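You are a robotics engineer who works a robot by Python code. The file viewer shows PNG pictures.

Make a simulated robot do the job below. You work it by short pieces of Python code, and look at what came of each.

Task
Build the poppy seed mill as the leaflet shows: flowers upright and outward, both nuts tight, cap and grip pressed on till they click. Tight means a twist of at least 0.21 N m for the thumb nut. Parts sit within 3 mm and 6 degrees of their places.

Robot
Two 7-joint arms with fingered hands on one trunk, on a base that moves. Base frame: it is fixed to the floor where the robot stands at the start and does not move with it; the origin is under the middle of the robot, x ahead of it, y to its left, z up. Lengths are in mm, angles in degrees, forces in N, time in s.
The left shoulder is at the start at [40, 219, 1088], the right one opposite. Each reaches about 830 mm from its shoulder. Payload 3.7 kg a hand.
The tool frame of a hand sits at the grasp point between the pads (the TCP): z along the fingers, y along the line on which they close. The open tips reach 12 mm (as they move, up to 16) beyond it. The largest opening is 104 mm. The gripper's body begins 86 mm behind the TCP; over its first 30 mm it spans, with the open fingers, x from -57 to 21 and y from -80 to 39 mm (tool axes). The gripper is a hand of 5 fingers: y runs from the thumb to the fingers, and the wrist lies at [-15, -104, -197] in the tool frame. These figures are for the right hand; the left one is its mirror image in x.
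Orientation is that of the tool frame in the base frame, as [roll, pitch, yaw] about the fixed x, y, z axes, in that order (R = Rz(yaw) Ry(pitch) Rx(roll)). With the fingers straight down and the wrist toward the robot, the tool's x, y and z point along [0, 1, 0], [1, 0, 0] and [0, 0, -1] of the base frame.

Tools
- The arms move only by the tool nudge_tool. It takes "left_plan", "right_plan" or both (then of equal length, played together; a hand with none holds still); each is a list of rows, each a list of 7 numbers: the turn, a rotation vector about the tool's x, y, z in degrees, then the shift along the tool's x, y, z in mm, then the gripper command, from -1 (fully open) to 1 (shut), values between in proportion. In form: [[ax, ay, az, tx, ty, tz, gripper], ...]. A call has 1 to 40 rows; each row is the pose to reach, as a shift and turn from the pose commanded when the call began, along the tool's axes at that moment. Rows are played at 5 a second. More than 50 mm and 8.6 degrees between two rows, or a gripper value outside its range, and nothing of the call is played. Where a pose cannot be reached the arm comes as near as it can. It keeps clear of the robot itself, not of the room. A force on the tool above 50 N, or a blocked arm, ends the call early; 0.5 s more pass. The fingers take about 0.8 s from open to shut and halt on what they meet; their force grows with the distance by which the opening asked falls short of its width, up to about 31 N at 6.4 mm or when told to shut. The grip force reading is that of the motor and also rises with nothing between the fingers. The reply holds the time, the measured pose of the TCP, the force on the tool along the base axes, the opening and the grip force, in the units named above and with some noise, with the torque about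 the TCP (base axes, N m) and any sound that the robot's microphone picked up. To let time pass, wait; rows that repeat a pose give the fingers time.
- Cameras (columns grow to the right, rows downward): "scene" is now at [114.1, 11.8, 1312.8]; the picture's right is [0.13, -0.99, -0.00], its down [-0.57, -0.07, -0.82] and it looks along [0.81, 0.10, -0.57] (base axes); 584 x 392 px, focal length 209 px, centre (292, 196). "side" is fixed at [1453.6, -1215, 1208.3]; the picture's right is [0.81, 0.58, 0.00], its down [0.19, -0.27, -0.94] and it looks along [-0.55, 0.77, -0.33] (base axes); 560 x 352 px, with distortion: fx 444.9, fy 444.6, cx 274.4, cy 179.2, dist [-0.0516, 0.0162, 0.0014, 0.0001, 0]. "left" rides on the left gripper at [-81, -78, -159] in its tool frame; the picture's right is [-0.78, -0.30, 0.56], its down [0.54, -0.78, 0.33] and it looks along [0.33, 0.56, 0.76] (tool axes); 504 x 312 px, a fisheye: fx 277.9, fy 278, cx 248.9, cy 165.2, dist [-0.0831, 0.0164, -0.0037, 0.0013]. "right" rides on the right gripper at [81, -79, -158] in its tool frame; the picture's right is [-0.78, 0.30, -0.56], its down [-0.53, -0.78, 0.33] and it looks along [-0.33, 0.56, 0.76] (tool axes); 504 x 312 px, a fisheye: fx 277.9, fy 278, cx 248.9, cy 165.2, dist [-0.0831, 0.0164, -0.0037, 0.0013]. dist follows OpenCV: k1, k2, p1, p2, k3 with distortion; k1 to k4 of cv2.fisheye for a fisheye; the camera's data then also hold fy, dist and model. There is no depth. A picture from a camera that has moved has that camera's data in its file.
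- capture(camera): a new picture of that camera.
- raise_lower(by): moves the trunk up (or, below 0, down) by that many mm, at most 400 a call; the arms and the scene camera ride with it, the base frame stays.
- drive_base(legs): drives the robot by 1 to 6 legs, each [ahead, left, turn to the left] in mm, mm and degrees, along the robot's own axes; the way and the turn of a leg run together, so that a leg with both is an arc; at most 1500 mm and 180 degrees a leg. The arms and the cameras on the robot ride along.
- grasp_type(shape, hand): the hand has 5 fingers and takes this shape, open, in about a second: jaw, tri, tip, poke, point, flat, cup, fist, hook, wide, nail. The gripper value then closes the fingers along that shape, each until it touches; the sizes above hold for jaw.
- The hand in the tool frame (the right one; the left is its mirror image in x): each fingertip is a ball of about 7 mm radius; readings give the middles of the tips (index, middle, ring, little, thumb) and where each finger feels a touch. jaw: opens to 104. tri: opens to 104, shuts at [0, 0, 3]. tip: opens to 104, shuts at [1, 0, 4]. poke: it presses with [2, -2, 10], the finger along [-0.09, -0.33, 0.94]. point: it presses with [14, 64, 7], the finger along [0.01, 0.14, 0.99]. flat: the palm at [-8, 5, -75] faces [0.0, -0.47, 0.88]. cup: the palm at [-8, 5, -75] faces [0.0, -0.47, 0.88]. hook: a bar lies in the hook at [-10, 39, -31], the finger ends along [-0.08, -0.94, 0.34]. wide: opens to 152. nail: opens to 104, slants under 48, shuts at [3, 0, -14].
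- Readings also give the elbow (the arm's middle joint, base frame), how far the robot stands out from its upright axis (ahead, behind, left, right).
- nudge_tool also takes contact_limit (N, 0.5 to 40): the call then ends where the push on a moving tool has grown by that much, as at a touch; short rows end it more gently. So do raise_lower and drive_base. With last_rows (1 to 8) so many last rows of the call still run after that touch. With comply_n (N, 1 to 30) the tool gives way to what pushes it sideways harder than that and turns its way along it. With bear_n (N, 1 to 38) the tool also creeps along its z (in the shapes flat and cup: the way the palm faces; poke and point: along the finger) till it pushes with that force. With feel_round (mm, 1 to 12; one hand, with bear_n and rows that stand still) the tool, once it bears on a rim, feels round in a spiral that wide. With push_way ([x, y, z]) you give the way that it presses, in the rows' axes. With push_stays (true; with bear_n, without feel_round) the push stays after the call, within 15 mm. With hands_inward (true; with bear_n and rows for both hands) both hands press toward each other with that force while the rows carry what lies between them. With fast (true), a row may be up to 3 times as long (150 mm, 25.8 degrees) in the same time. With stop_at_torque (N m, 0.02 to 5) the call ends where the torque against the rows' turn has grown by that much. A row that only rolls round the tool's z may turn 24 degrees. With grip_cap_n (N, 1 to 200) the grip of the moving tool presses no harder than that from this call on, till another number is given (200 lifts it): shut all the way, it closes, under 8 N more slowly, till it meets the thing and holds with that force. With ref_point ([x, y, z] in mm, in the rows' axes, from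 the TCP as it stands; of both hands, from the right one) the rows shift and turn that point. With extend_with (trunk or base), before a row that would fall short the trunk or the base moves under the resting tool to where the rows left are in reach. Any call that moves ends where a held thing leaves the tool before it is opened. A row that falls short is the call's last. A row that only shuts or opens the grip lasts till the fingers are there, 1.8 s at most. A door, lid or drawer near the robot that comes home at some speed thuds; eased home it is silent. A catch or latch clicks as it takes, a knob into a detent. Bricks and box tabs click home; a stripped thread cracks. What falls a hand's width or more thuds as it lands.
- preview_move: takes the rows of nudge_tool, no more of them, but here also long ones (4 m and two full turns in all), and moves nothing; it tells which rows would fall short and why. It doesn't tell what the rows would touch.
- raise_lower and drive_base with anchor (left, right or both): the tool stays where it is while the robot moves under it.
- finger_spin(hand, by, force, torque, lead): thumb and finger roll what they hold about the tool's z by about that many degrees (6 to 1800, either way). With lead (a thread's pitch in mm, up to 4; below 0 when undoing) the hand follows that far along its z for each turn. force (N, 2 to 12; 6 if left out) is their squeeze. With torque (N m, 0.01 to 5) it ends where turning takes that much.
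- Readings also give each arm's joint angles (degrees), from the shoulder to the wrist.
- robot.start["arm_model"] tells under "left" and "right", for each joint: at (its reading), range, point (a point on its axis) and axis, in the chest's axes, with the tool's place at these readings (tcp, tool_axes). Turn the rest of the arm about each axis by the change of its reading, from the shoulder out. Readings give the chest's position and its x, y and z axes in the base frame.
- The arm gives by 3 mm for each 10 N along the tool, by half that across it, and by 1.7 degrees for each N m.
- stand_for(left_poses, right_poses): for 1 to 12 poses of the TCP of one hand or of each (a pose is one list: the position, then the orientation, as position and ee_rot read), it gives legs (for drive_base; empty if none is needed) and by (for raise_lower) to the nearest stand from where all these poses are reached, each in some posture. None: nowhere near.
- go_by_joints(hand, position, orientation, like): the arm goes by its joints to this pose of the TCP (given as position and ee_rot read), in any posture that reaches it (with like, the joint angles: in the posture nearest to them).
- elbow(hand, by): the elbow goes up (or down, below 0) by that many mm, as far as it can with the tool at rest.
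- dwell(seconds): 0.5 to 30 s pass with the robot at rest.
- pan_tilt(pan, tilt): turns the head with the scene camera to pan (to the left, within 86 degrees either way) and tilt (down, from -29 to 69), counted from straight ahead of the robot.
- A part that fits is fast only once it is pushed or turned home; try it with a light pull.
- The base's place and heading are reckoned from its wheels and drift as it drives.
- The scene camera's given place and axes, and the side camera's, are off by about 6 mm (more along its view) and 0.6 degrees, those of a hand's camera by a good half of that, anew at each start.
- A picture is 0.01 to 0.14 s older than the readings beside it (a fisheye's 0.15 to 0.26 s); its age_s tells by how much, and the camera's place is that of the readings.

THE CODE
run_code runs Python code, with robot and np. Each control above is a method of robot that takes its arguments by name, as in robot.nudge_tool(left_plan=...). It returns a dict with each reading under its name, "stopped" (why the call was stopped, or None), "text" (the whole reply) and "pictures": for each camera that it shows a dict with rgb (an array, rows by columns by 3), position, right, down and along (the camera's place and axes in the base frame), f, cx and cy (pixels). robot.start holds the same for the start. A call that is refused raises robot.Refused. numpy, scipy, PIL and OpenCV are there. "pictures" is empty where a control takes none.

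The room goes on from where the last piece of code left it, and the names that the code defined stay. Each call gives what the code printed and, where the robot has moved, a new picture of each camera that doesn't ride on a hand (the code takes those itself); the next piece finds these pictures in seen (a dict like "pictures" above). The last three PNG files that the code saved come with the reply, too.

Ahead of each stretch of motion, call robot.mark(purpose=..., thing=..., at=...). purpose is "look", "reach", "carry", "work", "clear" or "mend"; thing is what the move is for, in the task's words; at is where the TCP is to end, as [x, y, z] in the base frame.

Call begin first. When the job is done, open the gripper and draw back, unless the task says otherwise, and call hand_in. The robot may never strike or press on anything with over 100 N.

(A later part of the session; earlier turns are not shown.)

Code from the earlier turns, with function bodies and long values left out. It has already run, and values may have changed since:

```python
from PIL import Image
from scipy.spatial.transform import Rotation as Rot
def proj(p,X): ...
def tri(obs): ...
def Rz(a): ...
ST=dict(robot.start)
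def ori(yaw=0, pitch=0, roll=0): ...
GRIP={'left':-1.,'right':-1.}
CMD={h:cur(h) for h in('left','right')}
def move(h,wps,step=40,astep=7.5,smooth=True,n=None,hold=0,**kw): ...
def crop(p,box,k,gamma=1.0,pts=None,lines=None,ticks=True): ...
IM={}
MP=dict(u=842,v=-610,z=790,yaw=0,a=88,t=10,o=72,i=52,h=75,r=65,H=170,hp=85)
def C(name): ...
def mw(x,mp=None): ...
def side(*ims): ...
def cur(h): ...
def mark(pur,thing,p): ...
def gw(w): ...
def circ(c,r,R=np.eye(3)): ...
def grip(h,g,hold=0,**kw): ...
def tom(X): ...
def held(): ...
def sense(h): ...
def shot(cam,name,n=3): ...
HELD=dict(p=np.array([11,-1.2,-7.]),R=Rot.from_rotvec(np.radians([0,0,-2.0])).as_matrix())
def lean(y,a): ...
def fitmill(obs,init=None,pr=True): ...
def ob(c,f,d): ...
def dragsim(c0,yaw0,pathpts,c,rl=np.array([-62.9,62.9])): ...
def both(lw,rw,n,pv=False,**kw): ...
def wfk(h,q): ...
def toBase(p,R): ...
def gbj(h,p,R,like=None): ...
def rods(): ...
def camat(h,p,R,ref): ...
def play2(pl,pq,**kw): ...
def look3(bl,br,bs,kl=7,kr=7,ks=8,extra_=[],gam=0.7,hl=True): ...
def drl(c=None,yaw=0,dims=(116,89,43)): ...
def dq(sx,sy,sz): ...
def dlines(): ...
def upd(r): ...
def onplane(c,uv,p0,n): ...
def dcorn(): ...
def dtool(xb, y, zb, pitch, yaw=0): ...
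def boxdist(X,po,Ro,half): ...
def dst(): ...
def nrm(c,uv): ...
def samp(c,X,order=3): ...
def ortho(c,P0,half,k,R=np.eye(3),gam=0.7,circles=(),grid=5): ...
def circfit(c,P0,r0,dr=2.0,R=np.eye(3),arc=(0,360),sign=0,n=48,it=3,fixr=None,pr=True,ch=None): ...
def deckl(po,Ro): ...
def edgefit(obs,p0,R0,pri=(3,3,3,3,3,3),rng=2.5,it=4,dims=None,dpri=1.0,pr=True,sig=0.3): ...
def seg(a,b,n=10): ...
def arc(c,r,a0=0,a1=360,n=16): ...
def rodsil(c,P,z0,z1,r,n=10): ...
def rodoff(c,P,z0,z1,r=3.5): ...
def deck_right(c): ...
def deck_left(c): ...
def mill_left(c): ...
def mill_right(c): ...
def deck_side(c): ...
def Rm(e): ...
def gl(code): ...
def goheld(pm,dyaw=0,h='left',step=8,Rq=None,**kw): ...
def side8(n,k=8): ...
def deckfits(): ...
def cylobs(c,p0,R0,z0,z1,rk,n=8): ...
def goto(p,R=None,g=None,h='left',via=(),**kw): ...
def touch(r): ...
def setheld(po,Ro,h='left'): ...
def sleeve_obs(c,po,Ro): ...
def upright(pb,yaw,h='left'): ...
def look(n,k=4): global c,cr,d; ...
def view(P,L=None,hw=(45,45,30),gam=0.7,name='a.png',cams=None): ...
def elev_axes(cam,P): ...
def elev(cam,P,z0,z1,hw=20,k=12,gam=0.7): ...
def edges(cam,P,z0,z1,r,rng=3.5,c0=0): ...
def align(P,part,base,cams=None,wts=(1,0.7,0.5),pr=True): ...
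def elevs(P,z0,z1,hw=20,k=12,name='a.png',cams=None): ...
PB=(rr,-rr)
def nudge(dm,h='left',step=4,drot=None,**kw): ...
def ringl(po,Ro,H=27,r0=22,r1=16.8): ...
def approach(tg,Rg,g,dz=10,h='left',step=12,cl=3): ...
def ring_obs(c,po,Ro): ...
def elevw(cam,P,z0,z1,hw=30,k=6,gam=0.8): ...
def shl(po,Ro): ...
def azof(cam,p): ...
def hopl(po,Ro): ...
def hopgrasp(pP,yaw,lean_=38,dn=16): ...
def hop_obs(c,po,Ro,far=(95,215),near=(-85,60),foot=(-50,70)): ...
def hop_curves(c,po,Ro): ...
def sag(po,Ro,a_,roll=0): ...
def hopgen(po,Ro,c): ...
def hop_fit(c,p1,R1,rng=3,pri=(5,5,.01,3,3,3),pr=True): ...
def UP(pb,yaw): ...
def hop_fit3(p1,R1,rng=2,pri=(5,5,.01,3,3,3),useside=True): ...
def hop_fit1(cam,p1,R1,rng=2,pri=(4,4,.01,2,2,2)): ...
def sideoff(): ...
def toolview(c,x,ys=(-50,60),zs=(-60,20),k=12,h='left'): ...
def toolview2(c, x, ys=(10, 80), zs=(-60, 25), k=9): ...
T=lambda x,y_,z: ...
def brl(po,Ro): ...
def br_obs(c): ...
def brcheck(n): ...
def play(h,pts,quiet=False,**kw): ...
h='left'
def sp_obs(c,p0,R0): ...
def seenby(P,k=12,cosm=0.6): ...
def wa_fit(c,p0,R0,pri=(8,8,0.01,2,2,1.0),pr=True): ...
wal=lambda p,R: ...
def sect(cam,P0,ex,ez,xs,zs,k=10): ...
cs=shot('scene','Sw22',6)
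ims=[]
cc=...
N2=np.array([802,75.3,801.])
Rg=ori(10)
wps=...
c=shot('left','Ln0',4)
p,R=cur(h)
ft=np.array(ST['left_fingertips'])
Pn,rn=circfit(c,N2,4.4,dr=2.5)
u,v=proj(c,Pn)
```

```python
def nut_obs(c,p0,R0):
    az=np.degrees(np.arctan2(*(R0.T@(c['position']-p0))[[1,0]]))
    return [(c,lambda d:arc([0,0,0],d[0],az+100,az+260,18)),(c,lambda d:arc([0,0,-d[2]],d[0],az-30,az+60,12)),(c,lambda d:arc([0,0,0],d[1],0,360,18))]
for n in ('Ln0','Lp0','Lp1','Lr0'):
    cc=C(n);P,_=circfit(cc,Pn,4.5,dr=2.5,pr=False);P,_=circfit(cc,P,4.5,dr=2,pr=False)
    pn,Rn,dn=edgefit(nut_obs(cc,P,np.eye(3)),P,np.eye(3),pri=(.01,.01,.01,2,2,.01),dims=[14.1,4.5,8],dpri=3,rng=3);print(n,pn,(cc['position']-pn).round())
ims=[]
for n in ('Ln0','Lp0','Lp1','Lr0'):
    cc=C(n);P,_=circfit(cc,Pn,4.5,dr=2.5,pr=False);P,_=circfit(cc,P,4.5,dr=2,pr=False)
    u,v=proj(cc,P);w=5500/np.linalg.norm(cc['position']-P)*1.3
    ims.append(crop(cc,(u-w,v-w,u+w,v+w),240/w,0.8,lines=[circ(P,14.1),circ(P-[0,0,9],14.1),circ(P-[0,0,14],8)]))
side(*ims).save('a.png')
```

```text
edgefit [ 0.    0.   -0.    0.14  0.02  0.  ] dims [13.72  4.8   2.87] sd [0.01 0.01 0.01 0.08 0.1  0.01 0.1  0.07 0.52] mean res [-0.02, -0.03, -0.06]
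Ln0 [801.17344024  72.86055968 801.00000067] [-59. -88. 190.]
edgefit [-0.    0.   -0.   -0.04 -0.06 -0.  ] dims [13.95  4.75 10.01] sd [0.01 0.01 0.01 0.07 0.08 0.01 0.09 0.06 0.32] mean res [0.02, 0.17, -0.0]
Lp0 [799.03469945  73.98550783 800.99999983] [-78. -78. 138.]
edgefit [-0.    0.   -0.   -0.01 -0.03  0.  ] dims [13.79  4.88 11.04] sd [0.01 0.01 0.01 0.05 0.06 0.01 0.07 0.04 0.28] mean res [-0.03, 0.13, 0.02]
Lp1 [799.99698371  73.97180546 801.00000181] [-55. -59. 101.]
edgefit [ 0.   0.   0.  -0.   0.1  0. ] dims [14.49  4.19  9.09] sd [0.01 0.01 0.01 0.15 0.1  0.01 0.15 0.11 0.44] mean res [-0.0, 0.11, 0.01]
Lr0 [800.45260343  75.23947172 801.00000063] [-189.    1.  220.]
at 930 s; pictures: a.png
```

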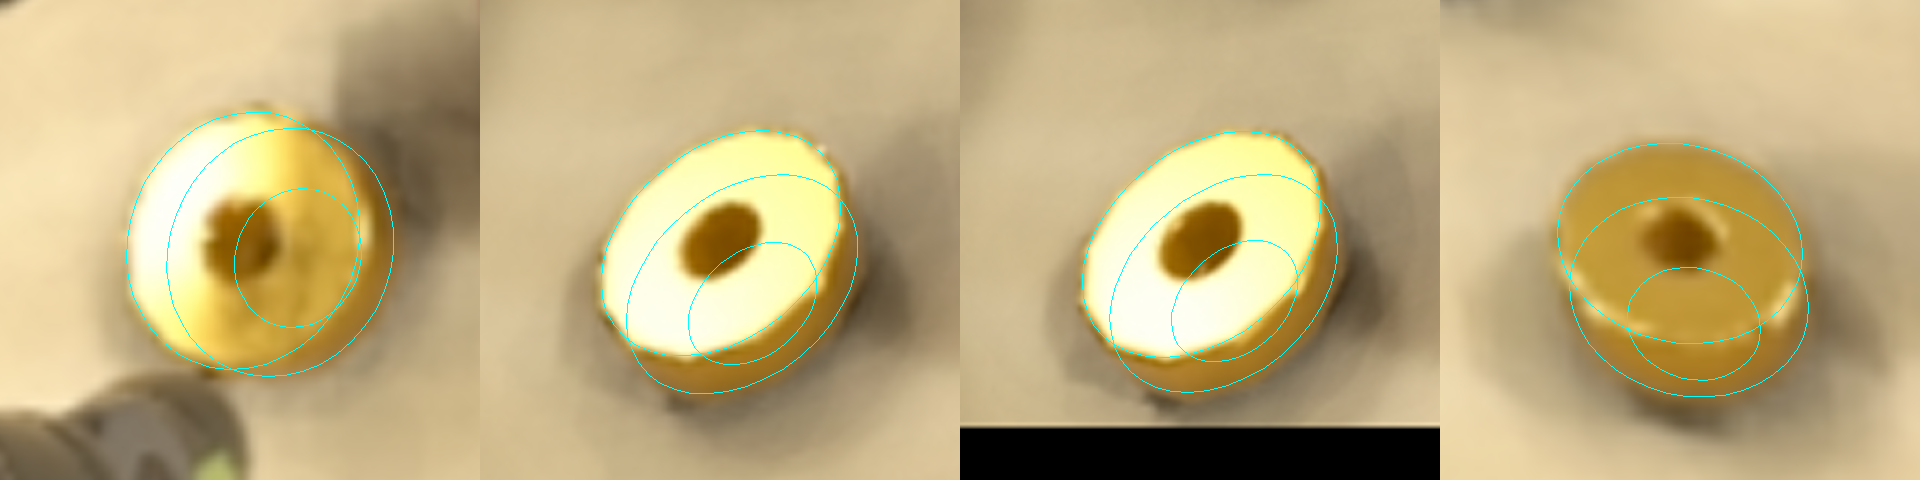

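```python
tg=np.array([801.8,73.8,798.3])-Rg@[0,-1,0]
r=approach(tg,Rg,gw(42),dz=14,cl=2);touch(r)
c=shot('left','Ln1',4)
p,R=cur(h);ft=np.array(ST['left_fingertips'])
for z in (801,798):
    P,_=circfit(c,[801.8,73.8,z],4.6,dr=2.5,pr=False);P,_=circfit(c,P,4.6,dr=2);print(R.T@(P-p))
print(tri([(c,proj(c,P)),(C('Ln0'),proj(C('Ln0'),np.array([801.17,72.86,801])))]))
u,v=proj(c,P)
crop(c,(u-70,v-70,u+60,v+60),7,0.7,lines=[circ(P,14.1)],pts=[p+R@ft[0],p+R@ft[4]]).save('a.png')
```

```text
miss [-0.2 -0.7  1.5]
left t 934.7 pos [800.8  74.2 799.2] err [ 0.1  1.4 -1.3] rot err [-0.3  0.1  0.3] F [0.9 1.1 0.2] T [-0.05 -0.   -0.06] w 42.1 gf 0.1 q [61.2, 93.0, -108.4, 77.0, 66.9, -10.4, 46.5]
[] [[0.2, 27.0, 4.2], [9.4, -4.2, -46.7], [-0.5, -29.9, 2.7]]
circle [799.37  74.12 801.  ] r 4.28 rms 0.50
[ 0.06113372 -1.43989609 -1.52485747]
circle [800.54  75.89 798.  ] r 4.37 rms 0.51
[1.59572477 0.01454804 1.47655834]
(array([800.1,  73.3, 801.4]), [array([ 0.5, -1.5]), array([-0.4,  1.3])])
at 935 s; pictures: scene, side, a.png
```

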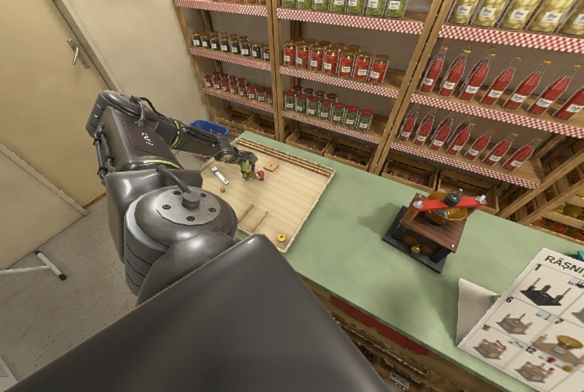

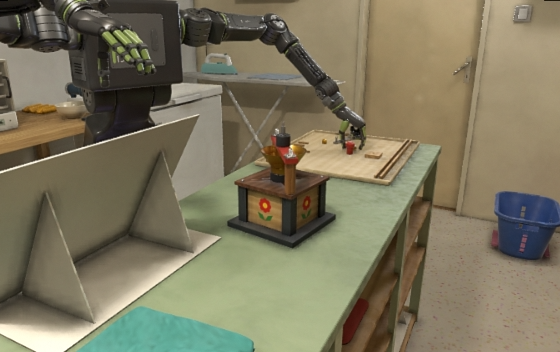

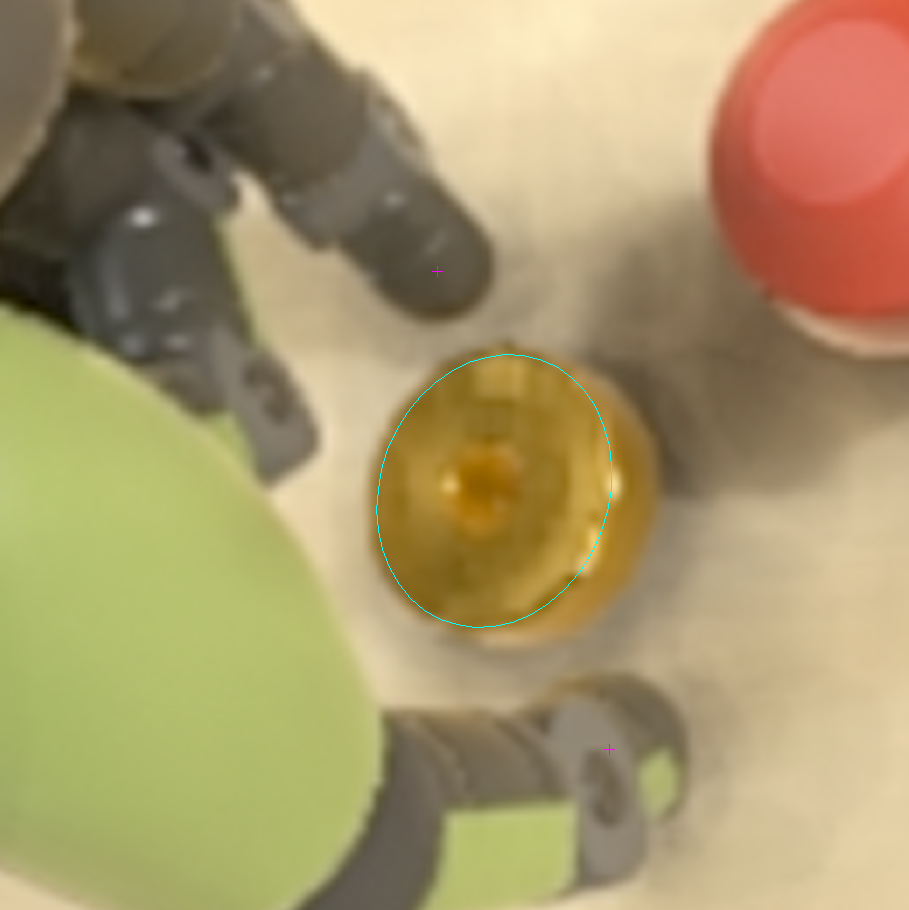

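```python
r=grip(h,1,grip_cap_n=6);touch(r)
c=shot('left','Ln2',4)
p,R=cur(h);ft=np.array(ST['left_fingertips'])
def nut_fit(c,p0,R0,pri=(6,6,0.01,2,2,1.0),pr=True):
    az=np.degrees(np.arctan2(*(R0.T@(c['position']-p0))[[1,0]]))
    p,R=cur('left');ya=np.degrees(np.arctan2(*(R0.T@R[:,1])[[1,0]]))
    obs=[(c,lambda d:arc([0,0,0],d[0],ya+25,ya+140,14)),(c,lambda d:arc([0,0,0],d[0],ya-45,ya-15,6)),(c,lambda d:arc([0,0,-d[2]],d[0],ya-140,ya-60,12)),(c,lambda d:arc([0,0,0],d[1],0,360,14))]
    return edgefit(obs,p0,R0,pri=pri,dims=[14.2,4.6,10],dpri=0.3,rng=2.5,pr=pr)
nul=lambda p,R:[circ(p,14.2,R),circ(p,4.5,R),circ(p-10*R[:,2],14.2,R)]
pn,Rn,dn=nut_fit(c,p+R@[0,-1,-1.5],np.eye(3),pri=(1,1,.01,2,2,1.5));setheld(pn,Rn)
u,v=proj(c,pn)
crop(c,(u-50,v-50,u+50,v+50),9,0.7,lines=nul(pn,Rn),pts=[p+R@ft[0],p+R@ft[4]]).save('a.png')
```

```text
left t 938.7 pos [800.8  74.4 799.4] err [ 0.1  1.6 -1.1] rot err [-0.3  0.1  0.3] F [ 0.3 -0.2  0.3] T [-0.04 -0.02  0.03] w 24.0 gf 5.9 q [61.2, 93.0, -108.4, 77.1, 66.8, -10.4, 46.7]
['left_touch: [[0.1, 14.0, 4.2], -, -, -, [-1.1, -13.9, 2.6]]'] [[-0.2, 17.5, 4.0], [7.3, -3.0, -51.8], [-0.7, -19.8, 3.0]]
edgefit [-0.8  -1.7   0.   -0.09  0.82  0.17] dims [14.29  4.46  9.88] sd [0.9  1.27 0.01 0.5  0.74 1.24 0.14 0.11 0.28] mean res [0.01, -0.2, 0.09, -0.04]
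held [ 0.82 -0.95 -1.67] axis in tool [ 0.018 -0.024 -1.   ]
at 939 s; pictures: scene, side, a.png
```

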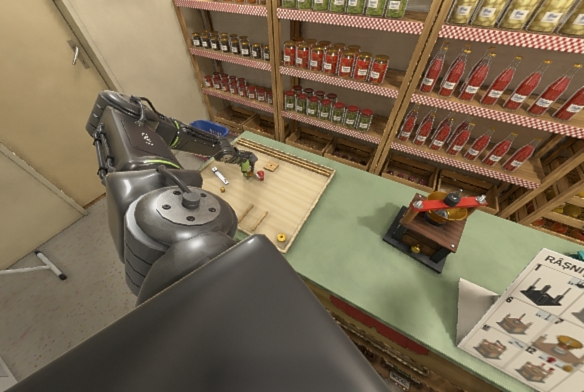

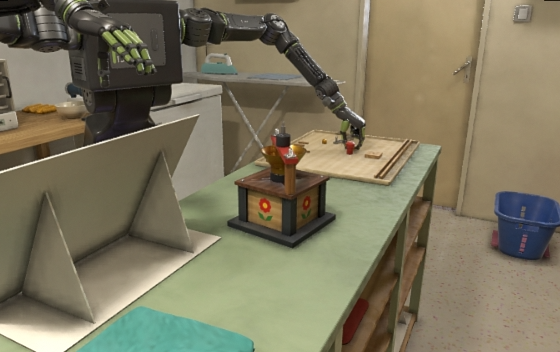

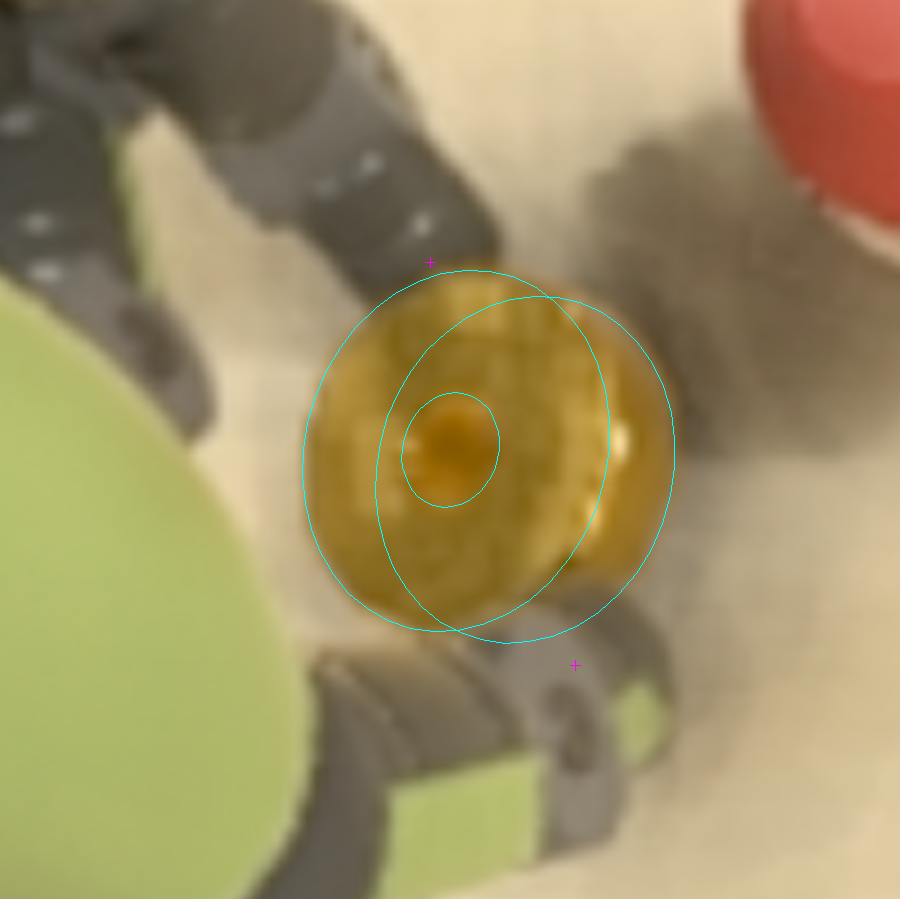

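```python
p,R=cur(h);HELD['R']=R.T@np.eye(3)
pt,Rt=upright(mw([PB[0],PB[1],214]),-3)
mark('carry','thumb nut',pt-[0,0,18])
p,R=CMD[h]
wps=[(p+[0,0,50],R,1),(np.array([830,-60,935.]),ori(6),1),(np.array([860,-400,1055.]),ori(0),1),(np.array([pt[0],pt[1]+45,1055.]),Rt,1),(pt+[0,0,20],Rt,1),(pt,Rt,1)]
r=move(h,wps,step=30);touch(r)
look('n3');ph,Rh=held();print(tom(ph))
pn,Rn,dn=nut_fit(c,ph,Rh,pri=(6,6,0.01,2,2,0.7));print(tom(pn),Rn[:,2])
view(mw([PB[0],PB[1],195]),nul(pn,Rn),hw=(45,30,18))
elevs(PB,160,230,hw=24,k=11,name='b.png')
```

```text
left t 945.7 pos [ 889.2 -667.1 1005. ] err [ 3.2  2.3 -3.1] rot err [0.1 0.2 0.1] F [ 0.2  0.6 -1.3] T [-0.03  0.01 -0.01] w 24.1 gf 5.9 q [87.7, -1.2, -84.6, 40.6, 51.0, -74.9, 65.8]
['left_touch: [[0.0, 13.8, 3.5], -, -, -, [-1.0, -14.1, 2.8]]'] [[0.0, 19.2, 3.6], [7.7, -1.5, -59.0], [-0.7, -19.8, 3.0]]
[ 64.86735096 -61.20013476 211.84663116]
edgefit [-3.81 -3.96  0.    0.15  0.08  0.  ] dims [14.19  4.48 10.04] sd [1.14 1.38 0.01 0.28 0.41 0.66 0.1  0.09 0.25] mean res [-0.08, -0.08, 0.1, -0.14]
[ 65.02135015 -61.12252544 211.85040343] [-0.04834026  0.07641554  0.99590355]
at 947 s; pictures: scene, side, a.png, b.png
```

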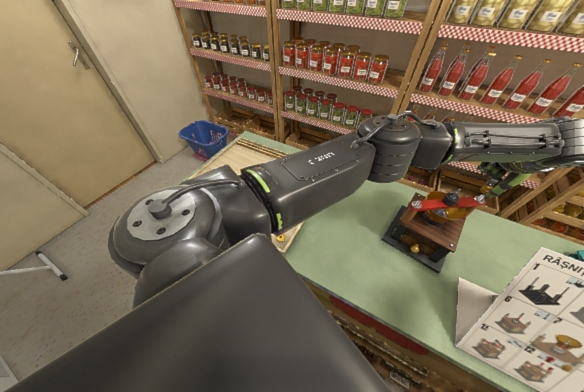

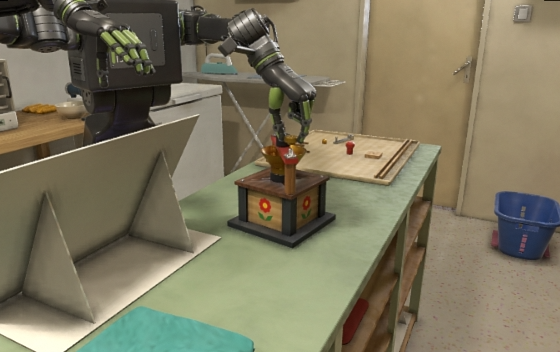

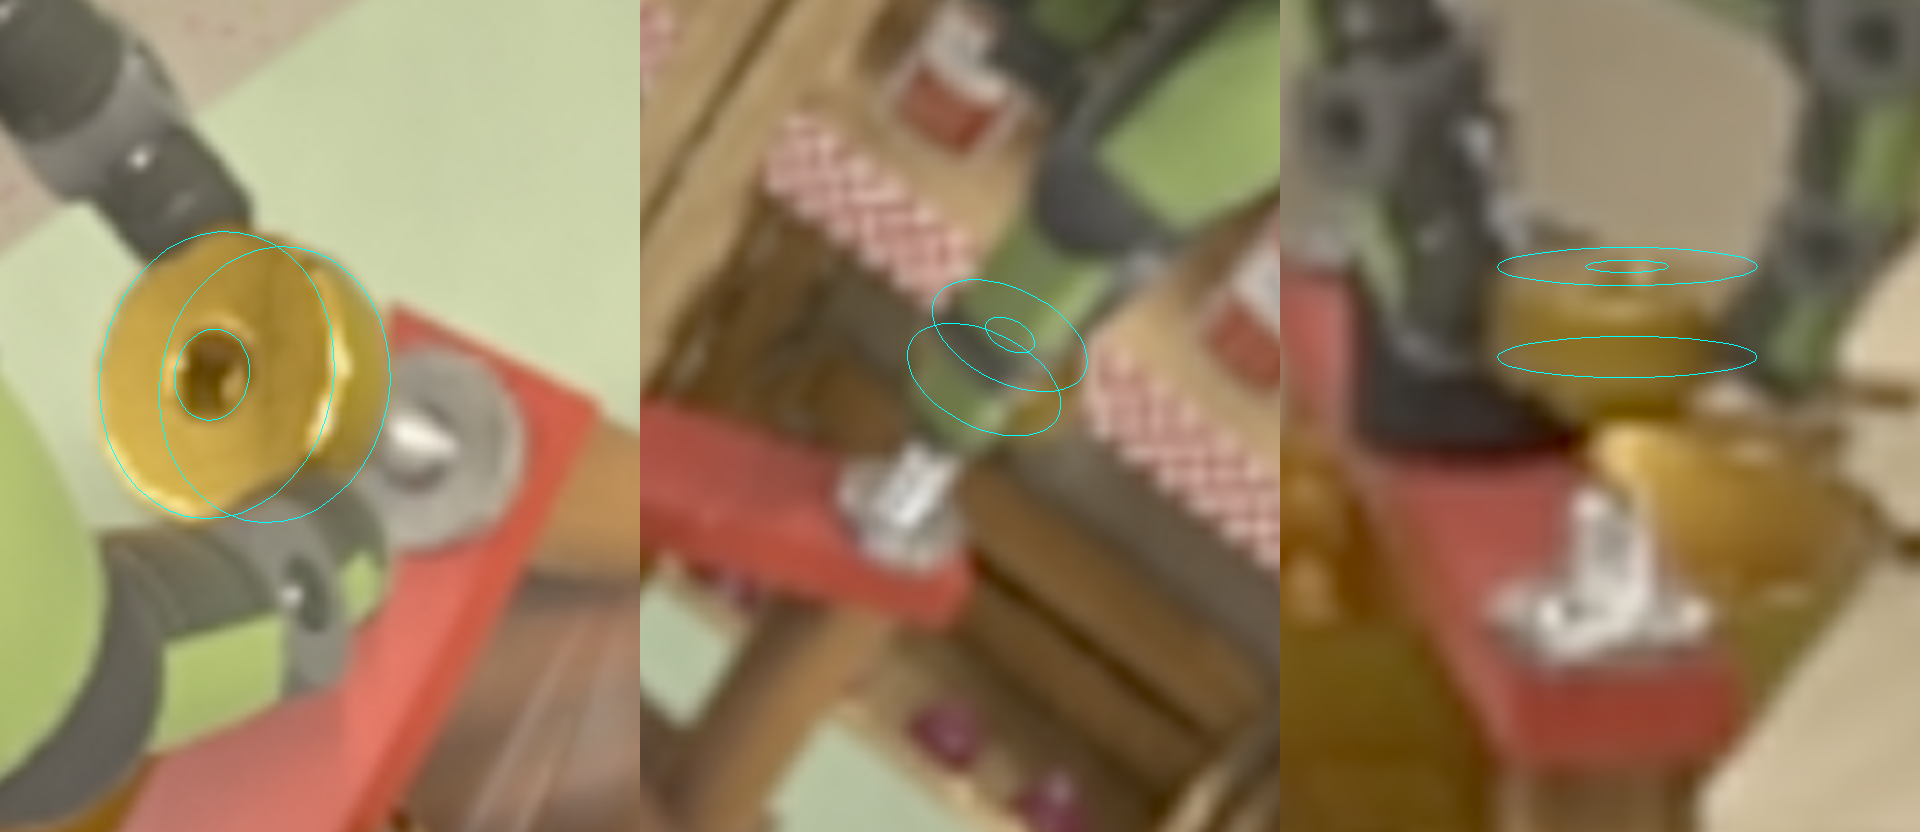

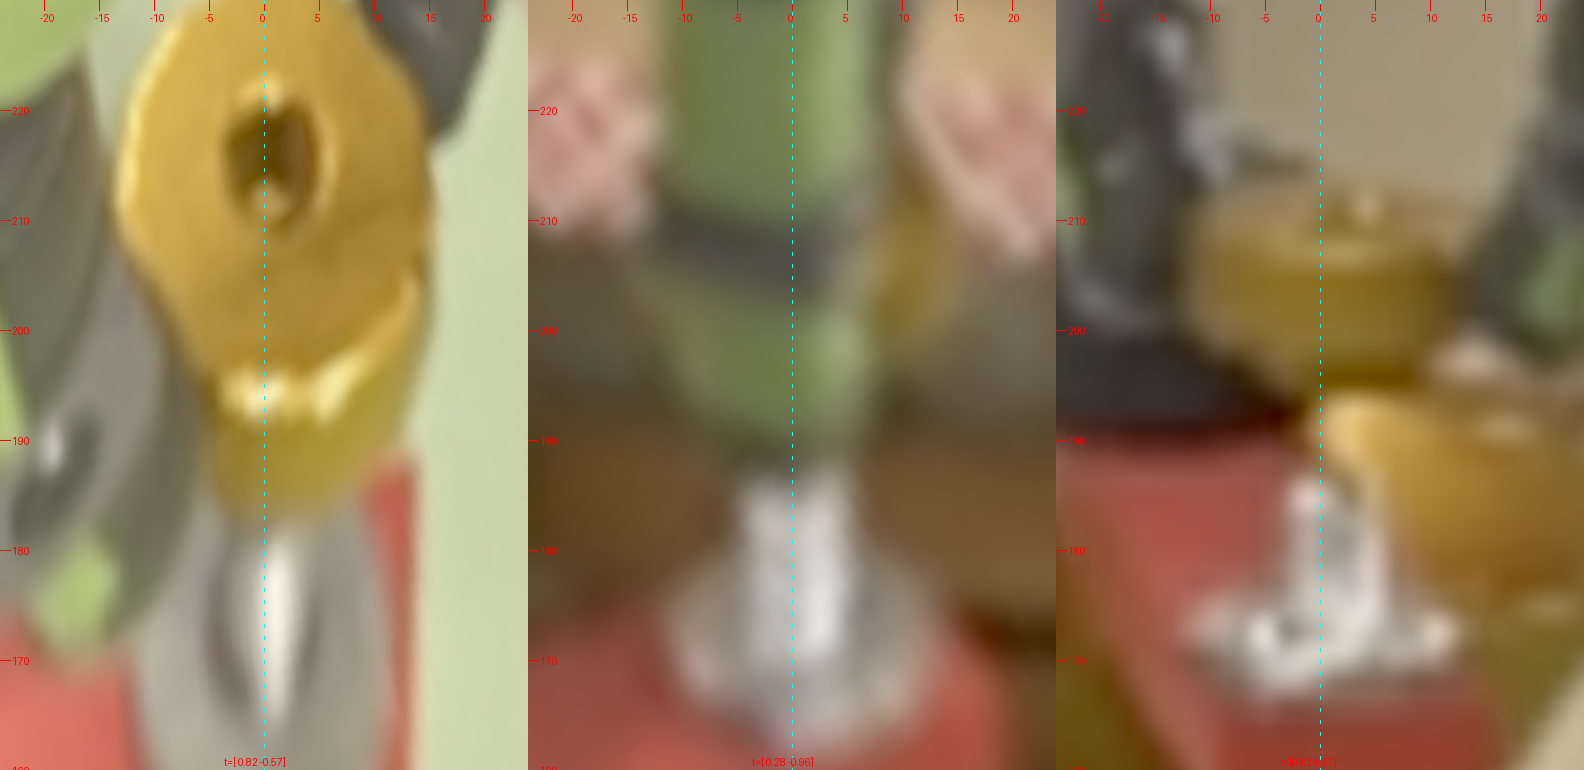

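```python
r=nudge([-0.6,0.4,-7.5],step=2.5,contact_limit=2)
look('n4');ph,Rh=held();print(tom(ph))
elevs(PB,160,225,hw=24,k=12,name='b.png')
```

```text
left t 950.7 pos [ 887.5 -666.8  998.6] err [ 2.  2. -2.] rot err [0.1 0.2 0. ] F [-0.2 -0.1 -0.5] T [-0.02  0.01 -0.01] w 23.3 gf 6.0 q [87.0, -0.7, -84.6, 41.6, 50.4, -74.8, 66.5]
[ 63.86487177 -60.24511182 204.4248853 ]
at 952 s; pictures: scene, side, b.png
```

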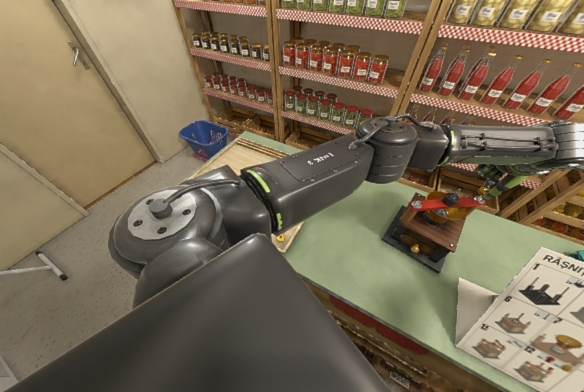

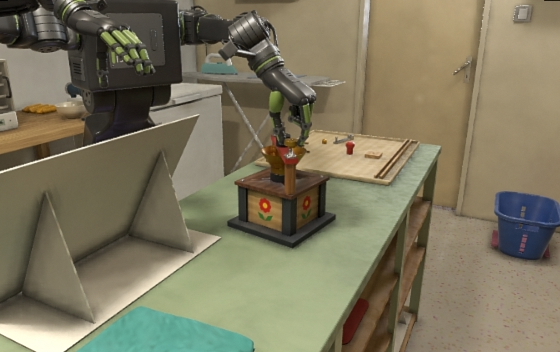

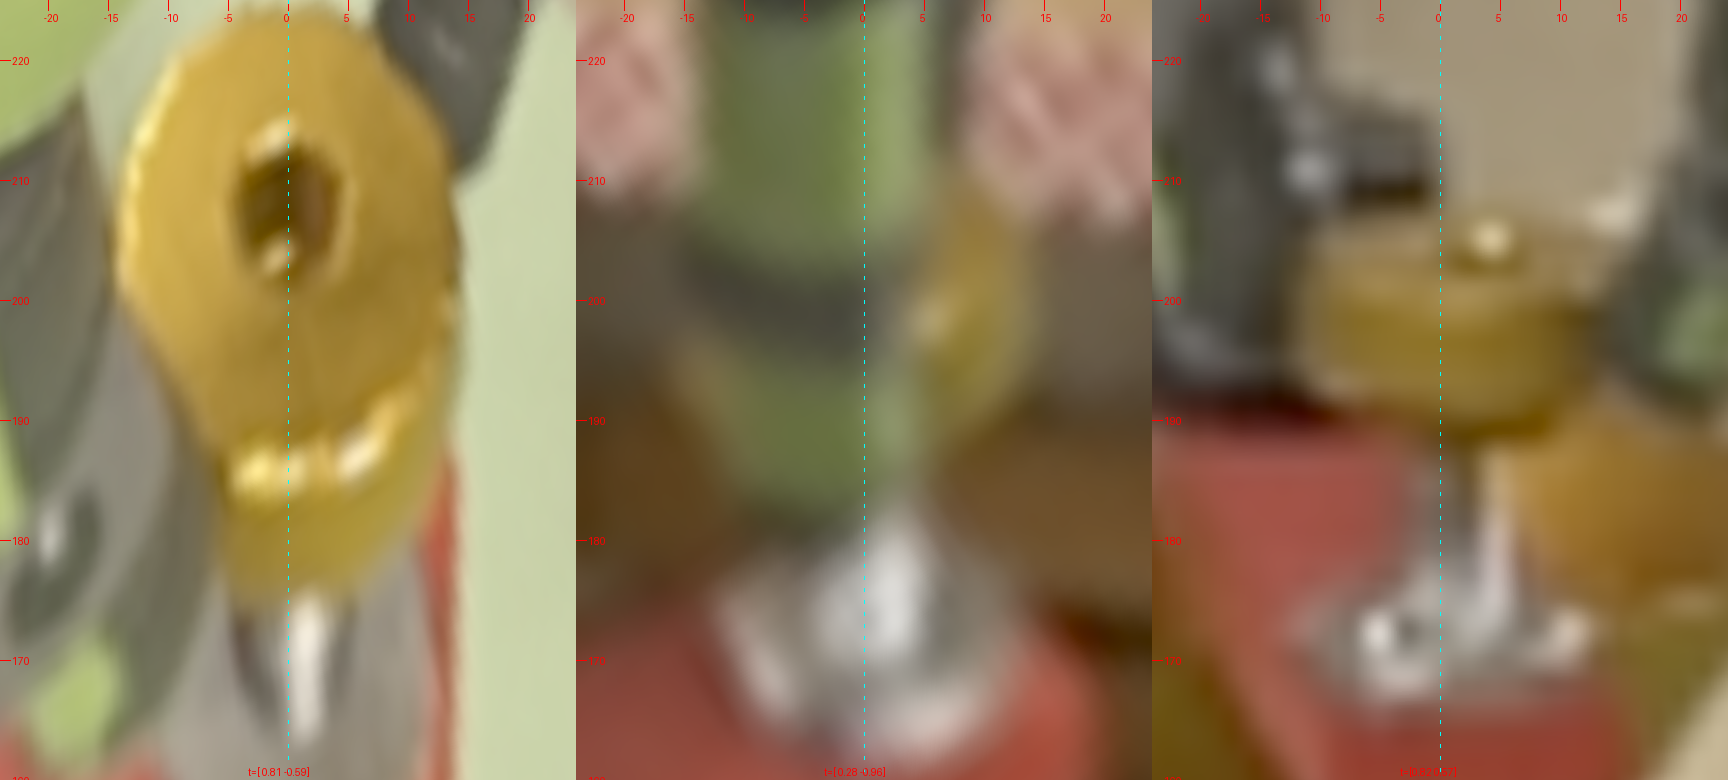

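```python
r=nudge([0,-0.5,-9],step=1.5,contact_limit=2);touch(r)
look('n5');ph,Rh=held();print(tom(ph))
pn,Rn,dn=nut_fit(c,ph,Rh,pri=(6,6,0.01,2,2,0.7));print(tom(pn),Rn[:,2])
elevs(PB,160,225,hw=24,k=12,name='b.png')
```

```text
left t 955.4 pos [ 888.8 -667.4  996.2] err [ 3.4  1.6 -0.1] rot err [0.2 0.2 0. ] F [ 0.1  0.5 -0.5] T [-0.02  0.03 -0.01] w 23.8 gf 5.8 q [86.7, -0.8, -84.6, 41.3, 50.2, -74.5, 66.4]
  | stopped in row 5 (left hand): the force on the tool changed by as much as was asked; the commanded pose now lies on the row's line, as far along as the tool got
['left_touch: [[0.0, 14.2, 4.5], -, -, -, [-1.3, -14.2, 2.9]]'] [[0.3, 18.8, 3.4], [7.7, -1.5, -59.0], [0.2, -19.7, 2.7]]
[ 65.41137301 -60.59713939 202.07707197]
edgefit [-4.43 -4.02  0.    0.32  0.32 -0.03] dims [14.17  4.58  9.81] sd [1.06 1.49 0.01 0.29 0.41 0.66 0.11 0.1  0.28] mean res [-0.05, -0.1, 0.05, -0.11]
[ 65.74787356 -60.29098132 202.04236058] [-0.0467222   0.08817282  0.99500884]
at 957 s; pictures: scene, side, b.png
```

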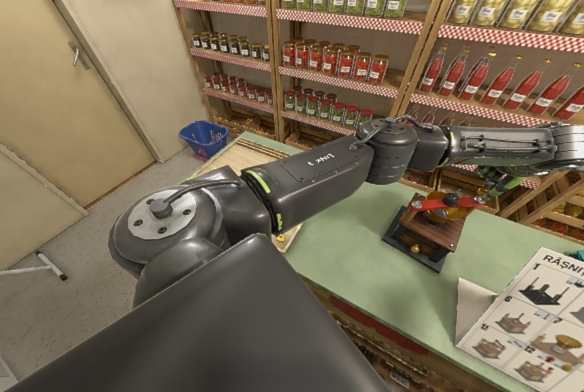

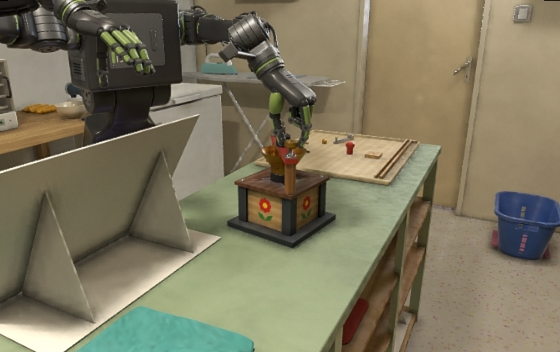

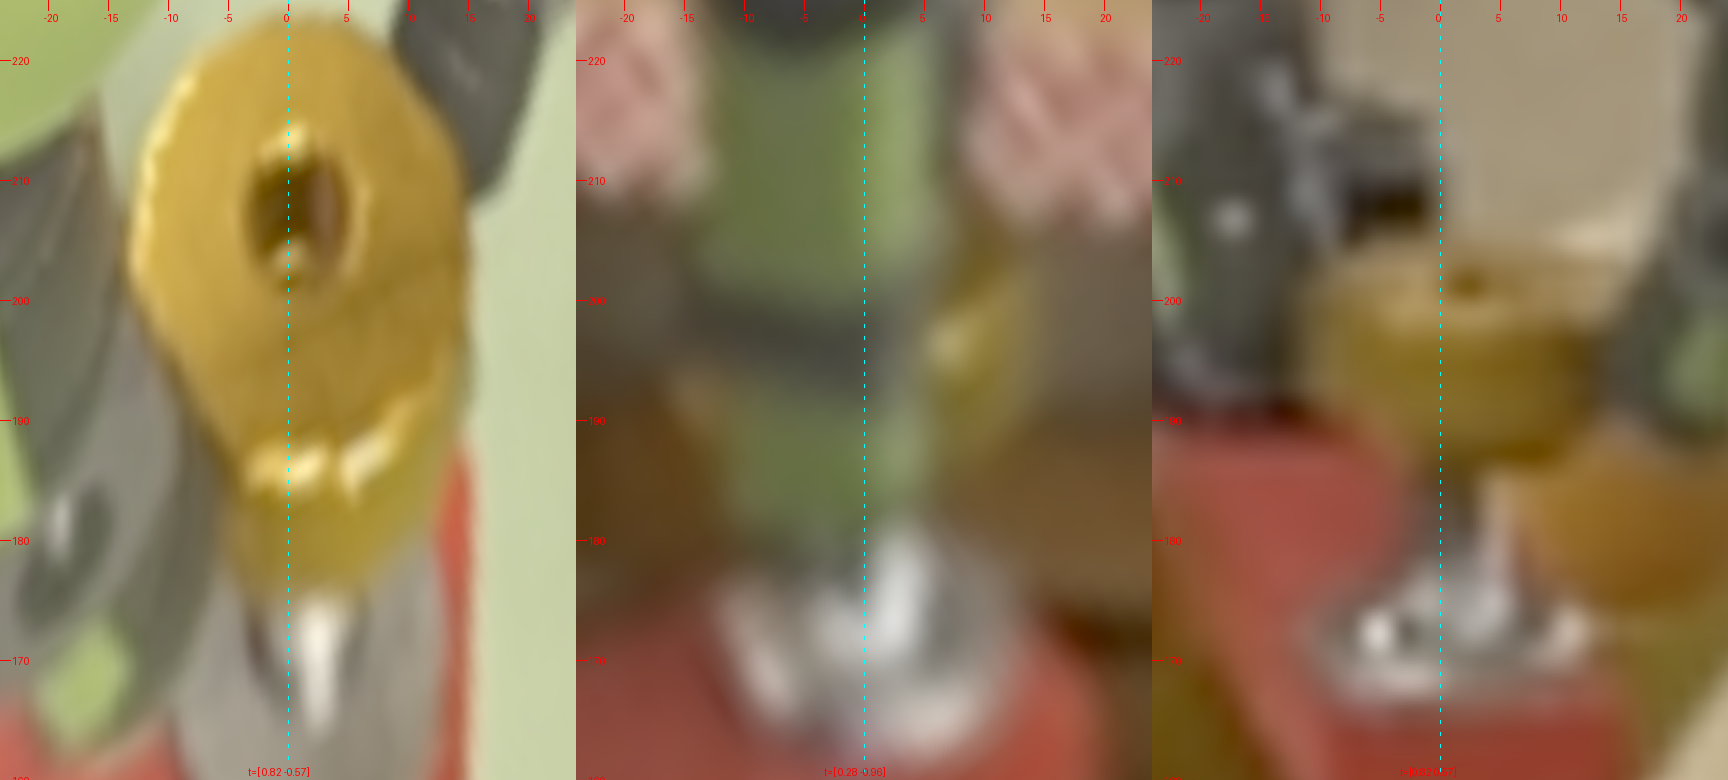

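```python
setheld(pn,Rn)
piv=pn-14*Rn[:,2];dR=Rot.from_rotvec(0.85*np.cross(Rn[:,2],[0,0,1])).as_matrix()
p,R=CMD[h];pm,Rm_=cur(h)
pnew=p+(piv+dR@(pm-piv)-pm)+Rz(MP['yaw'])@np.array([-0.9,0,0.3])
r=move(h,[(pnew,dR@R,1)],n=3)
look('n6');ph,Rh=held();print(tom(ph))
pn,Rn,dn=nut_fit(c,ph,Rh,pri=(6,6,0.01,2,2,0.7));print(tom(pn),Rn[:,2])
elevs(PB,160,225,hw=24,k=12,name='b.png')
```

```text
held [ 1.08 -0.57 -1.64] axis in tool [ 0.087 -0.053 -0.995]
left t 959.7 pos [ 889.1 -669.7  995.9] err [ 4.   0.1 -0.8] rot err [ 0.2 -0.1  0. ] F [-0.2  1.  -0.4] T [ 0.    0.07 -0.01] w 24.9 gf 6.2 q [87.7, -7.8, -84.2, 28.2, 51.9, -75.0, 58.6]
[ 66.42773316 -62.2877285  201.48115048]
edgefit [ 3.04 -1.59  0.    0.1  -0.59 -0.16] dims [13.65  4.09 10.16] sd [1.39 1.37 0.01 0.25 0.49 0.7  0.11 0.1  0.27] mean res [0.02, 0.02, 0.1, -0.09]
[ 66.50359811 -62.88577059 201.32503192] [-0.05290242 -0.03259829  0.99806748]
at 961 s; pictures: scene, side, b.png
```

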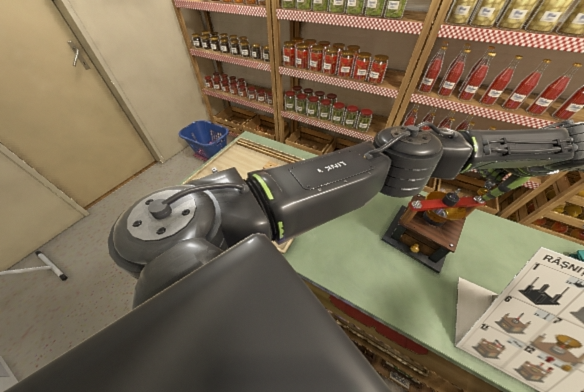

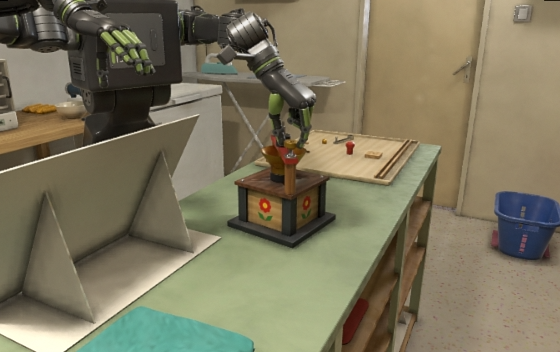

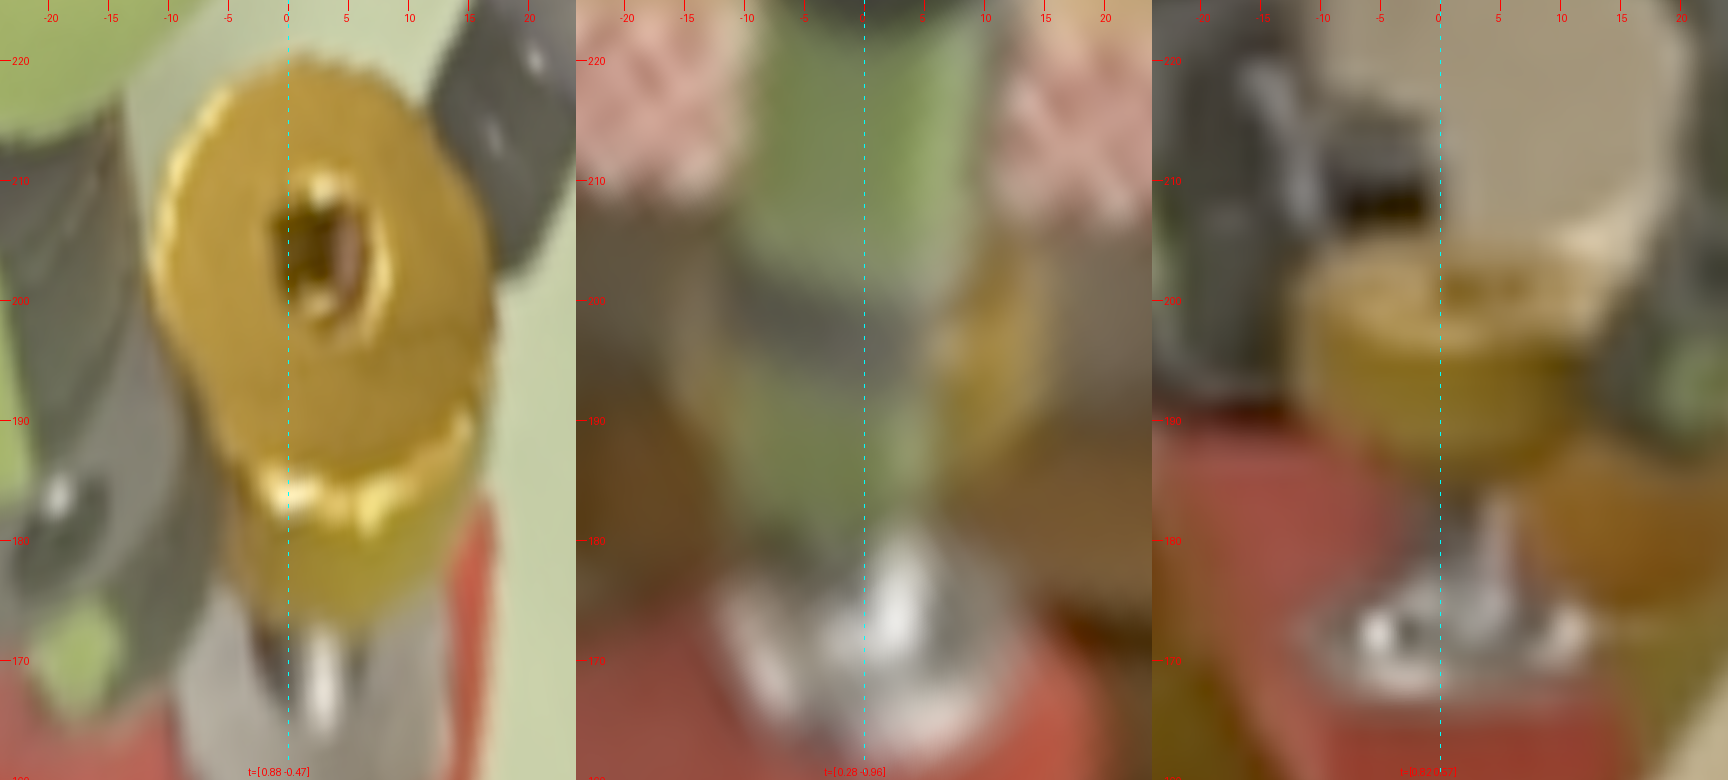

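```python
setheld(pn,Rn)
mark('work','thumb nut',cur(h)[0]-[0,0,14])
def twist(deg,n,axis_p=None,hold=0,**kw):
    p,R=CMD[h];pm,_=cur(h);ap=pm if axis_p is None else axis_p;pts=[]
    for t in np.linspace(0,1,n+1)[1:]:
        D=Rz(deg*t);pts.append((p+(ap+D@(pm-ap)-pm),D@R,GRIP[h]))
    return play(h,pts+[pts[-1]]*hold,**kw)
p,R=CMD[h]
r=play(h,[(p,R,1)]*3,bear_n=3);print(tom(held()[0]))
r=twist(-35,7,cur(h)[0]+cur(h)[1]@[0.3,-0.3,3.5],bear_n=3);touch(r)
look('n7');ph,Rh=held();print(tom(ph))
elevs(PB,160,225,hw=24,k=12,name='b.png')
```

```text
held [ 0.47 -0.57 -1.52] axis in tool [ 0.04  -0.089 -0.995]
left t 962.0 pos [ 887.2 -669.   991.5] err [0. 0. 0.] rot err [0. 0. 0.] F [-0.2 -0.4  0.5] T [-0.   -0.02 -0.02] w 24.4 gf 5.6 q [87.3, -7.4, -84.3, 28.9, 51.6, -75.0, 59.2]
[ 64.57036108 -62.79624384 197.27022465]
left t 964.0 pos [ 886.7 -669.   987.6] err [0. 0. 0.] rot err [0. 0. 0.] F [ 0.4 -2.3  3.2] T [-0.06 -0.02  0.05] w 22.9 gf 5.7 q [83.9, 5.2, -78.6, 45.3, 59.0, -63.2, 27.1]
['left_touch: [[0.1, 13.8, 4.0], -, -, -, [-2.0, -13.3, 2.9]]'] [[0.0, 18.9, 3.2], [7.7, -1.5, -59.0], [-1.7, -19.5, 3.8]]
[ 64.26313957 -62.44280101 193.26740193]
at 965 s; pictures: scene, side, b.png
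```

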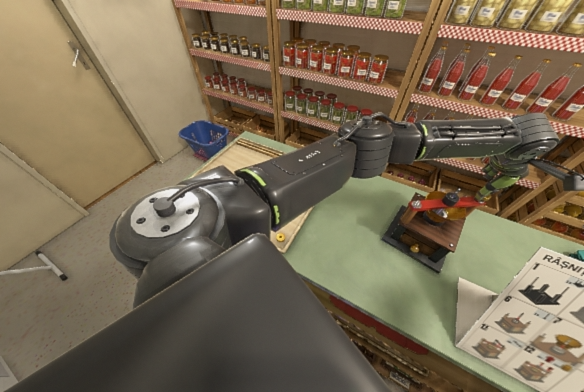

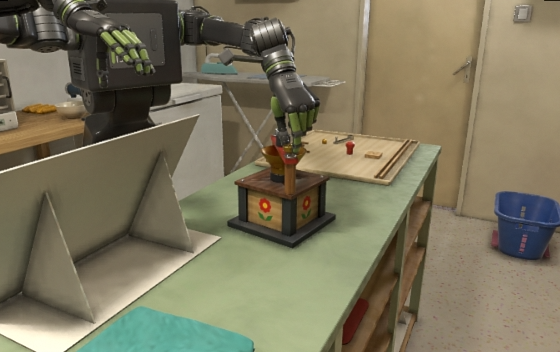

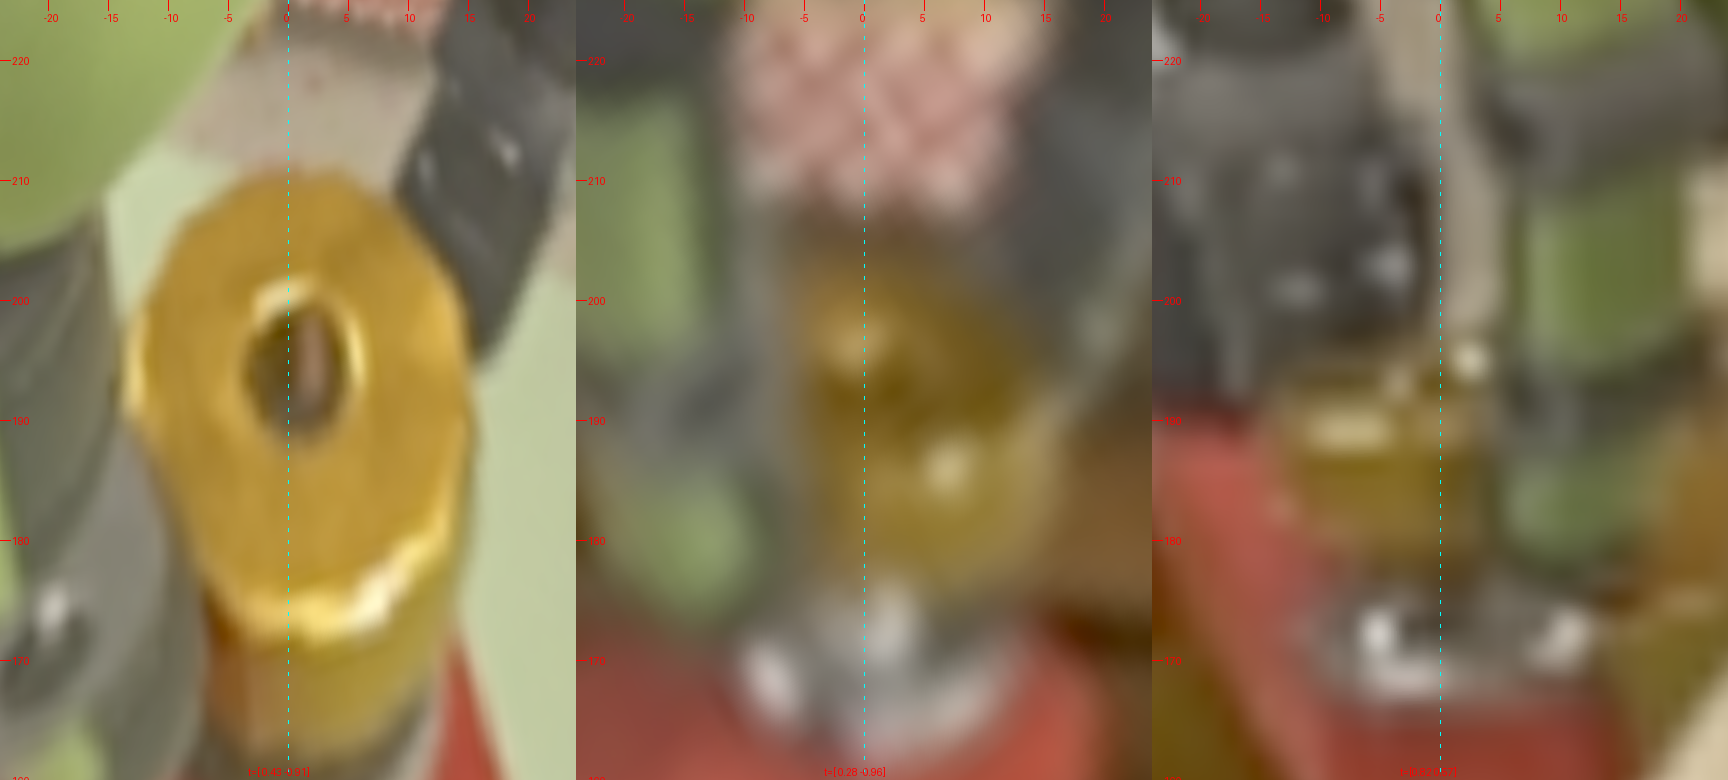

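```python
ph,Rh=held()
pn,Rn,dn=nut_fit(c,ph,np.eye(3),pri=(8,8,0.01,2,2,0.7));print(tom(pn),Rn[:,2])
view(mw([PB[0],PB[1],186]),nul(pn,Rn),hw=(40,22,14))
view(mw([PB[0],PB[1],186]),None,hw=(40,22,14),name='b.png')
p,R=cur(h);print(R.T@(pn-p),R[:,2])
```

```text
edgefit [-1.77  0.02 -0.   -0.3  -0.79  0.02] dims [14.3   4.4  10.14] sd [1.17 0.98 0.01 0.49 0.15 0.66 0.11 0.08 0.24] mean res [-0.03, -0.02, 0.11, -0.02]
[ 64.1167661  -63.27109276 193.29125009] [2.87354919e-04 3.08195042e-02 9.99524925e-01]
[-0.33342156 -0.3257844  -1.61537385] [ 0.0143001   0.0792653  -0.99675098]
at 965 s; pictures: a.png, b.png
```

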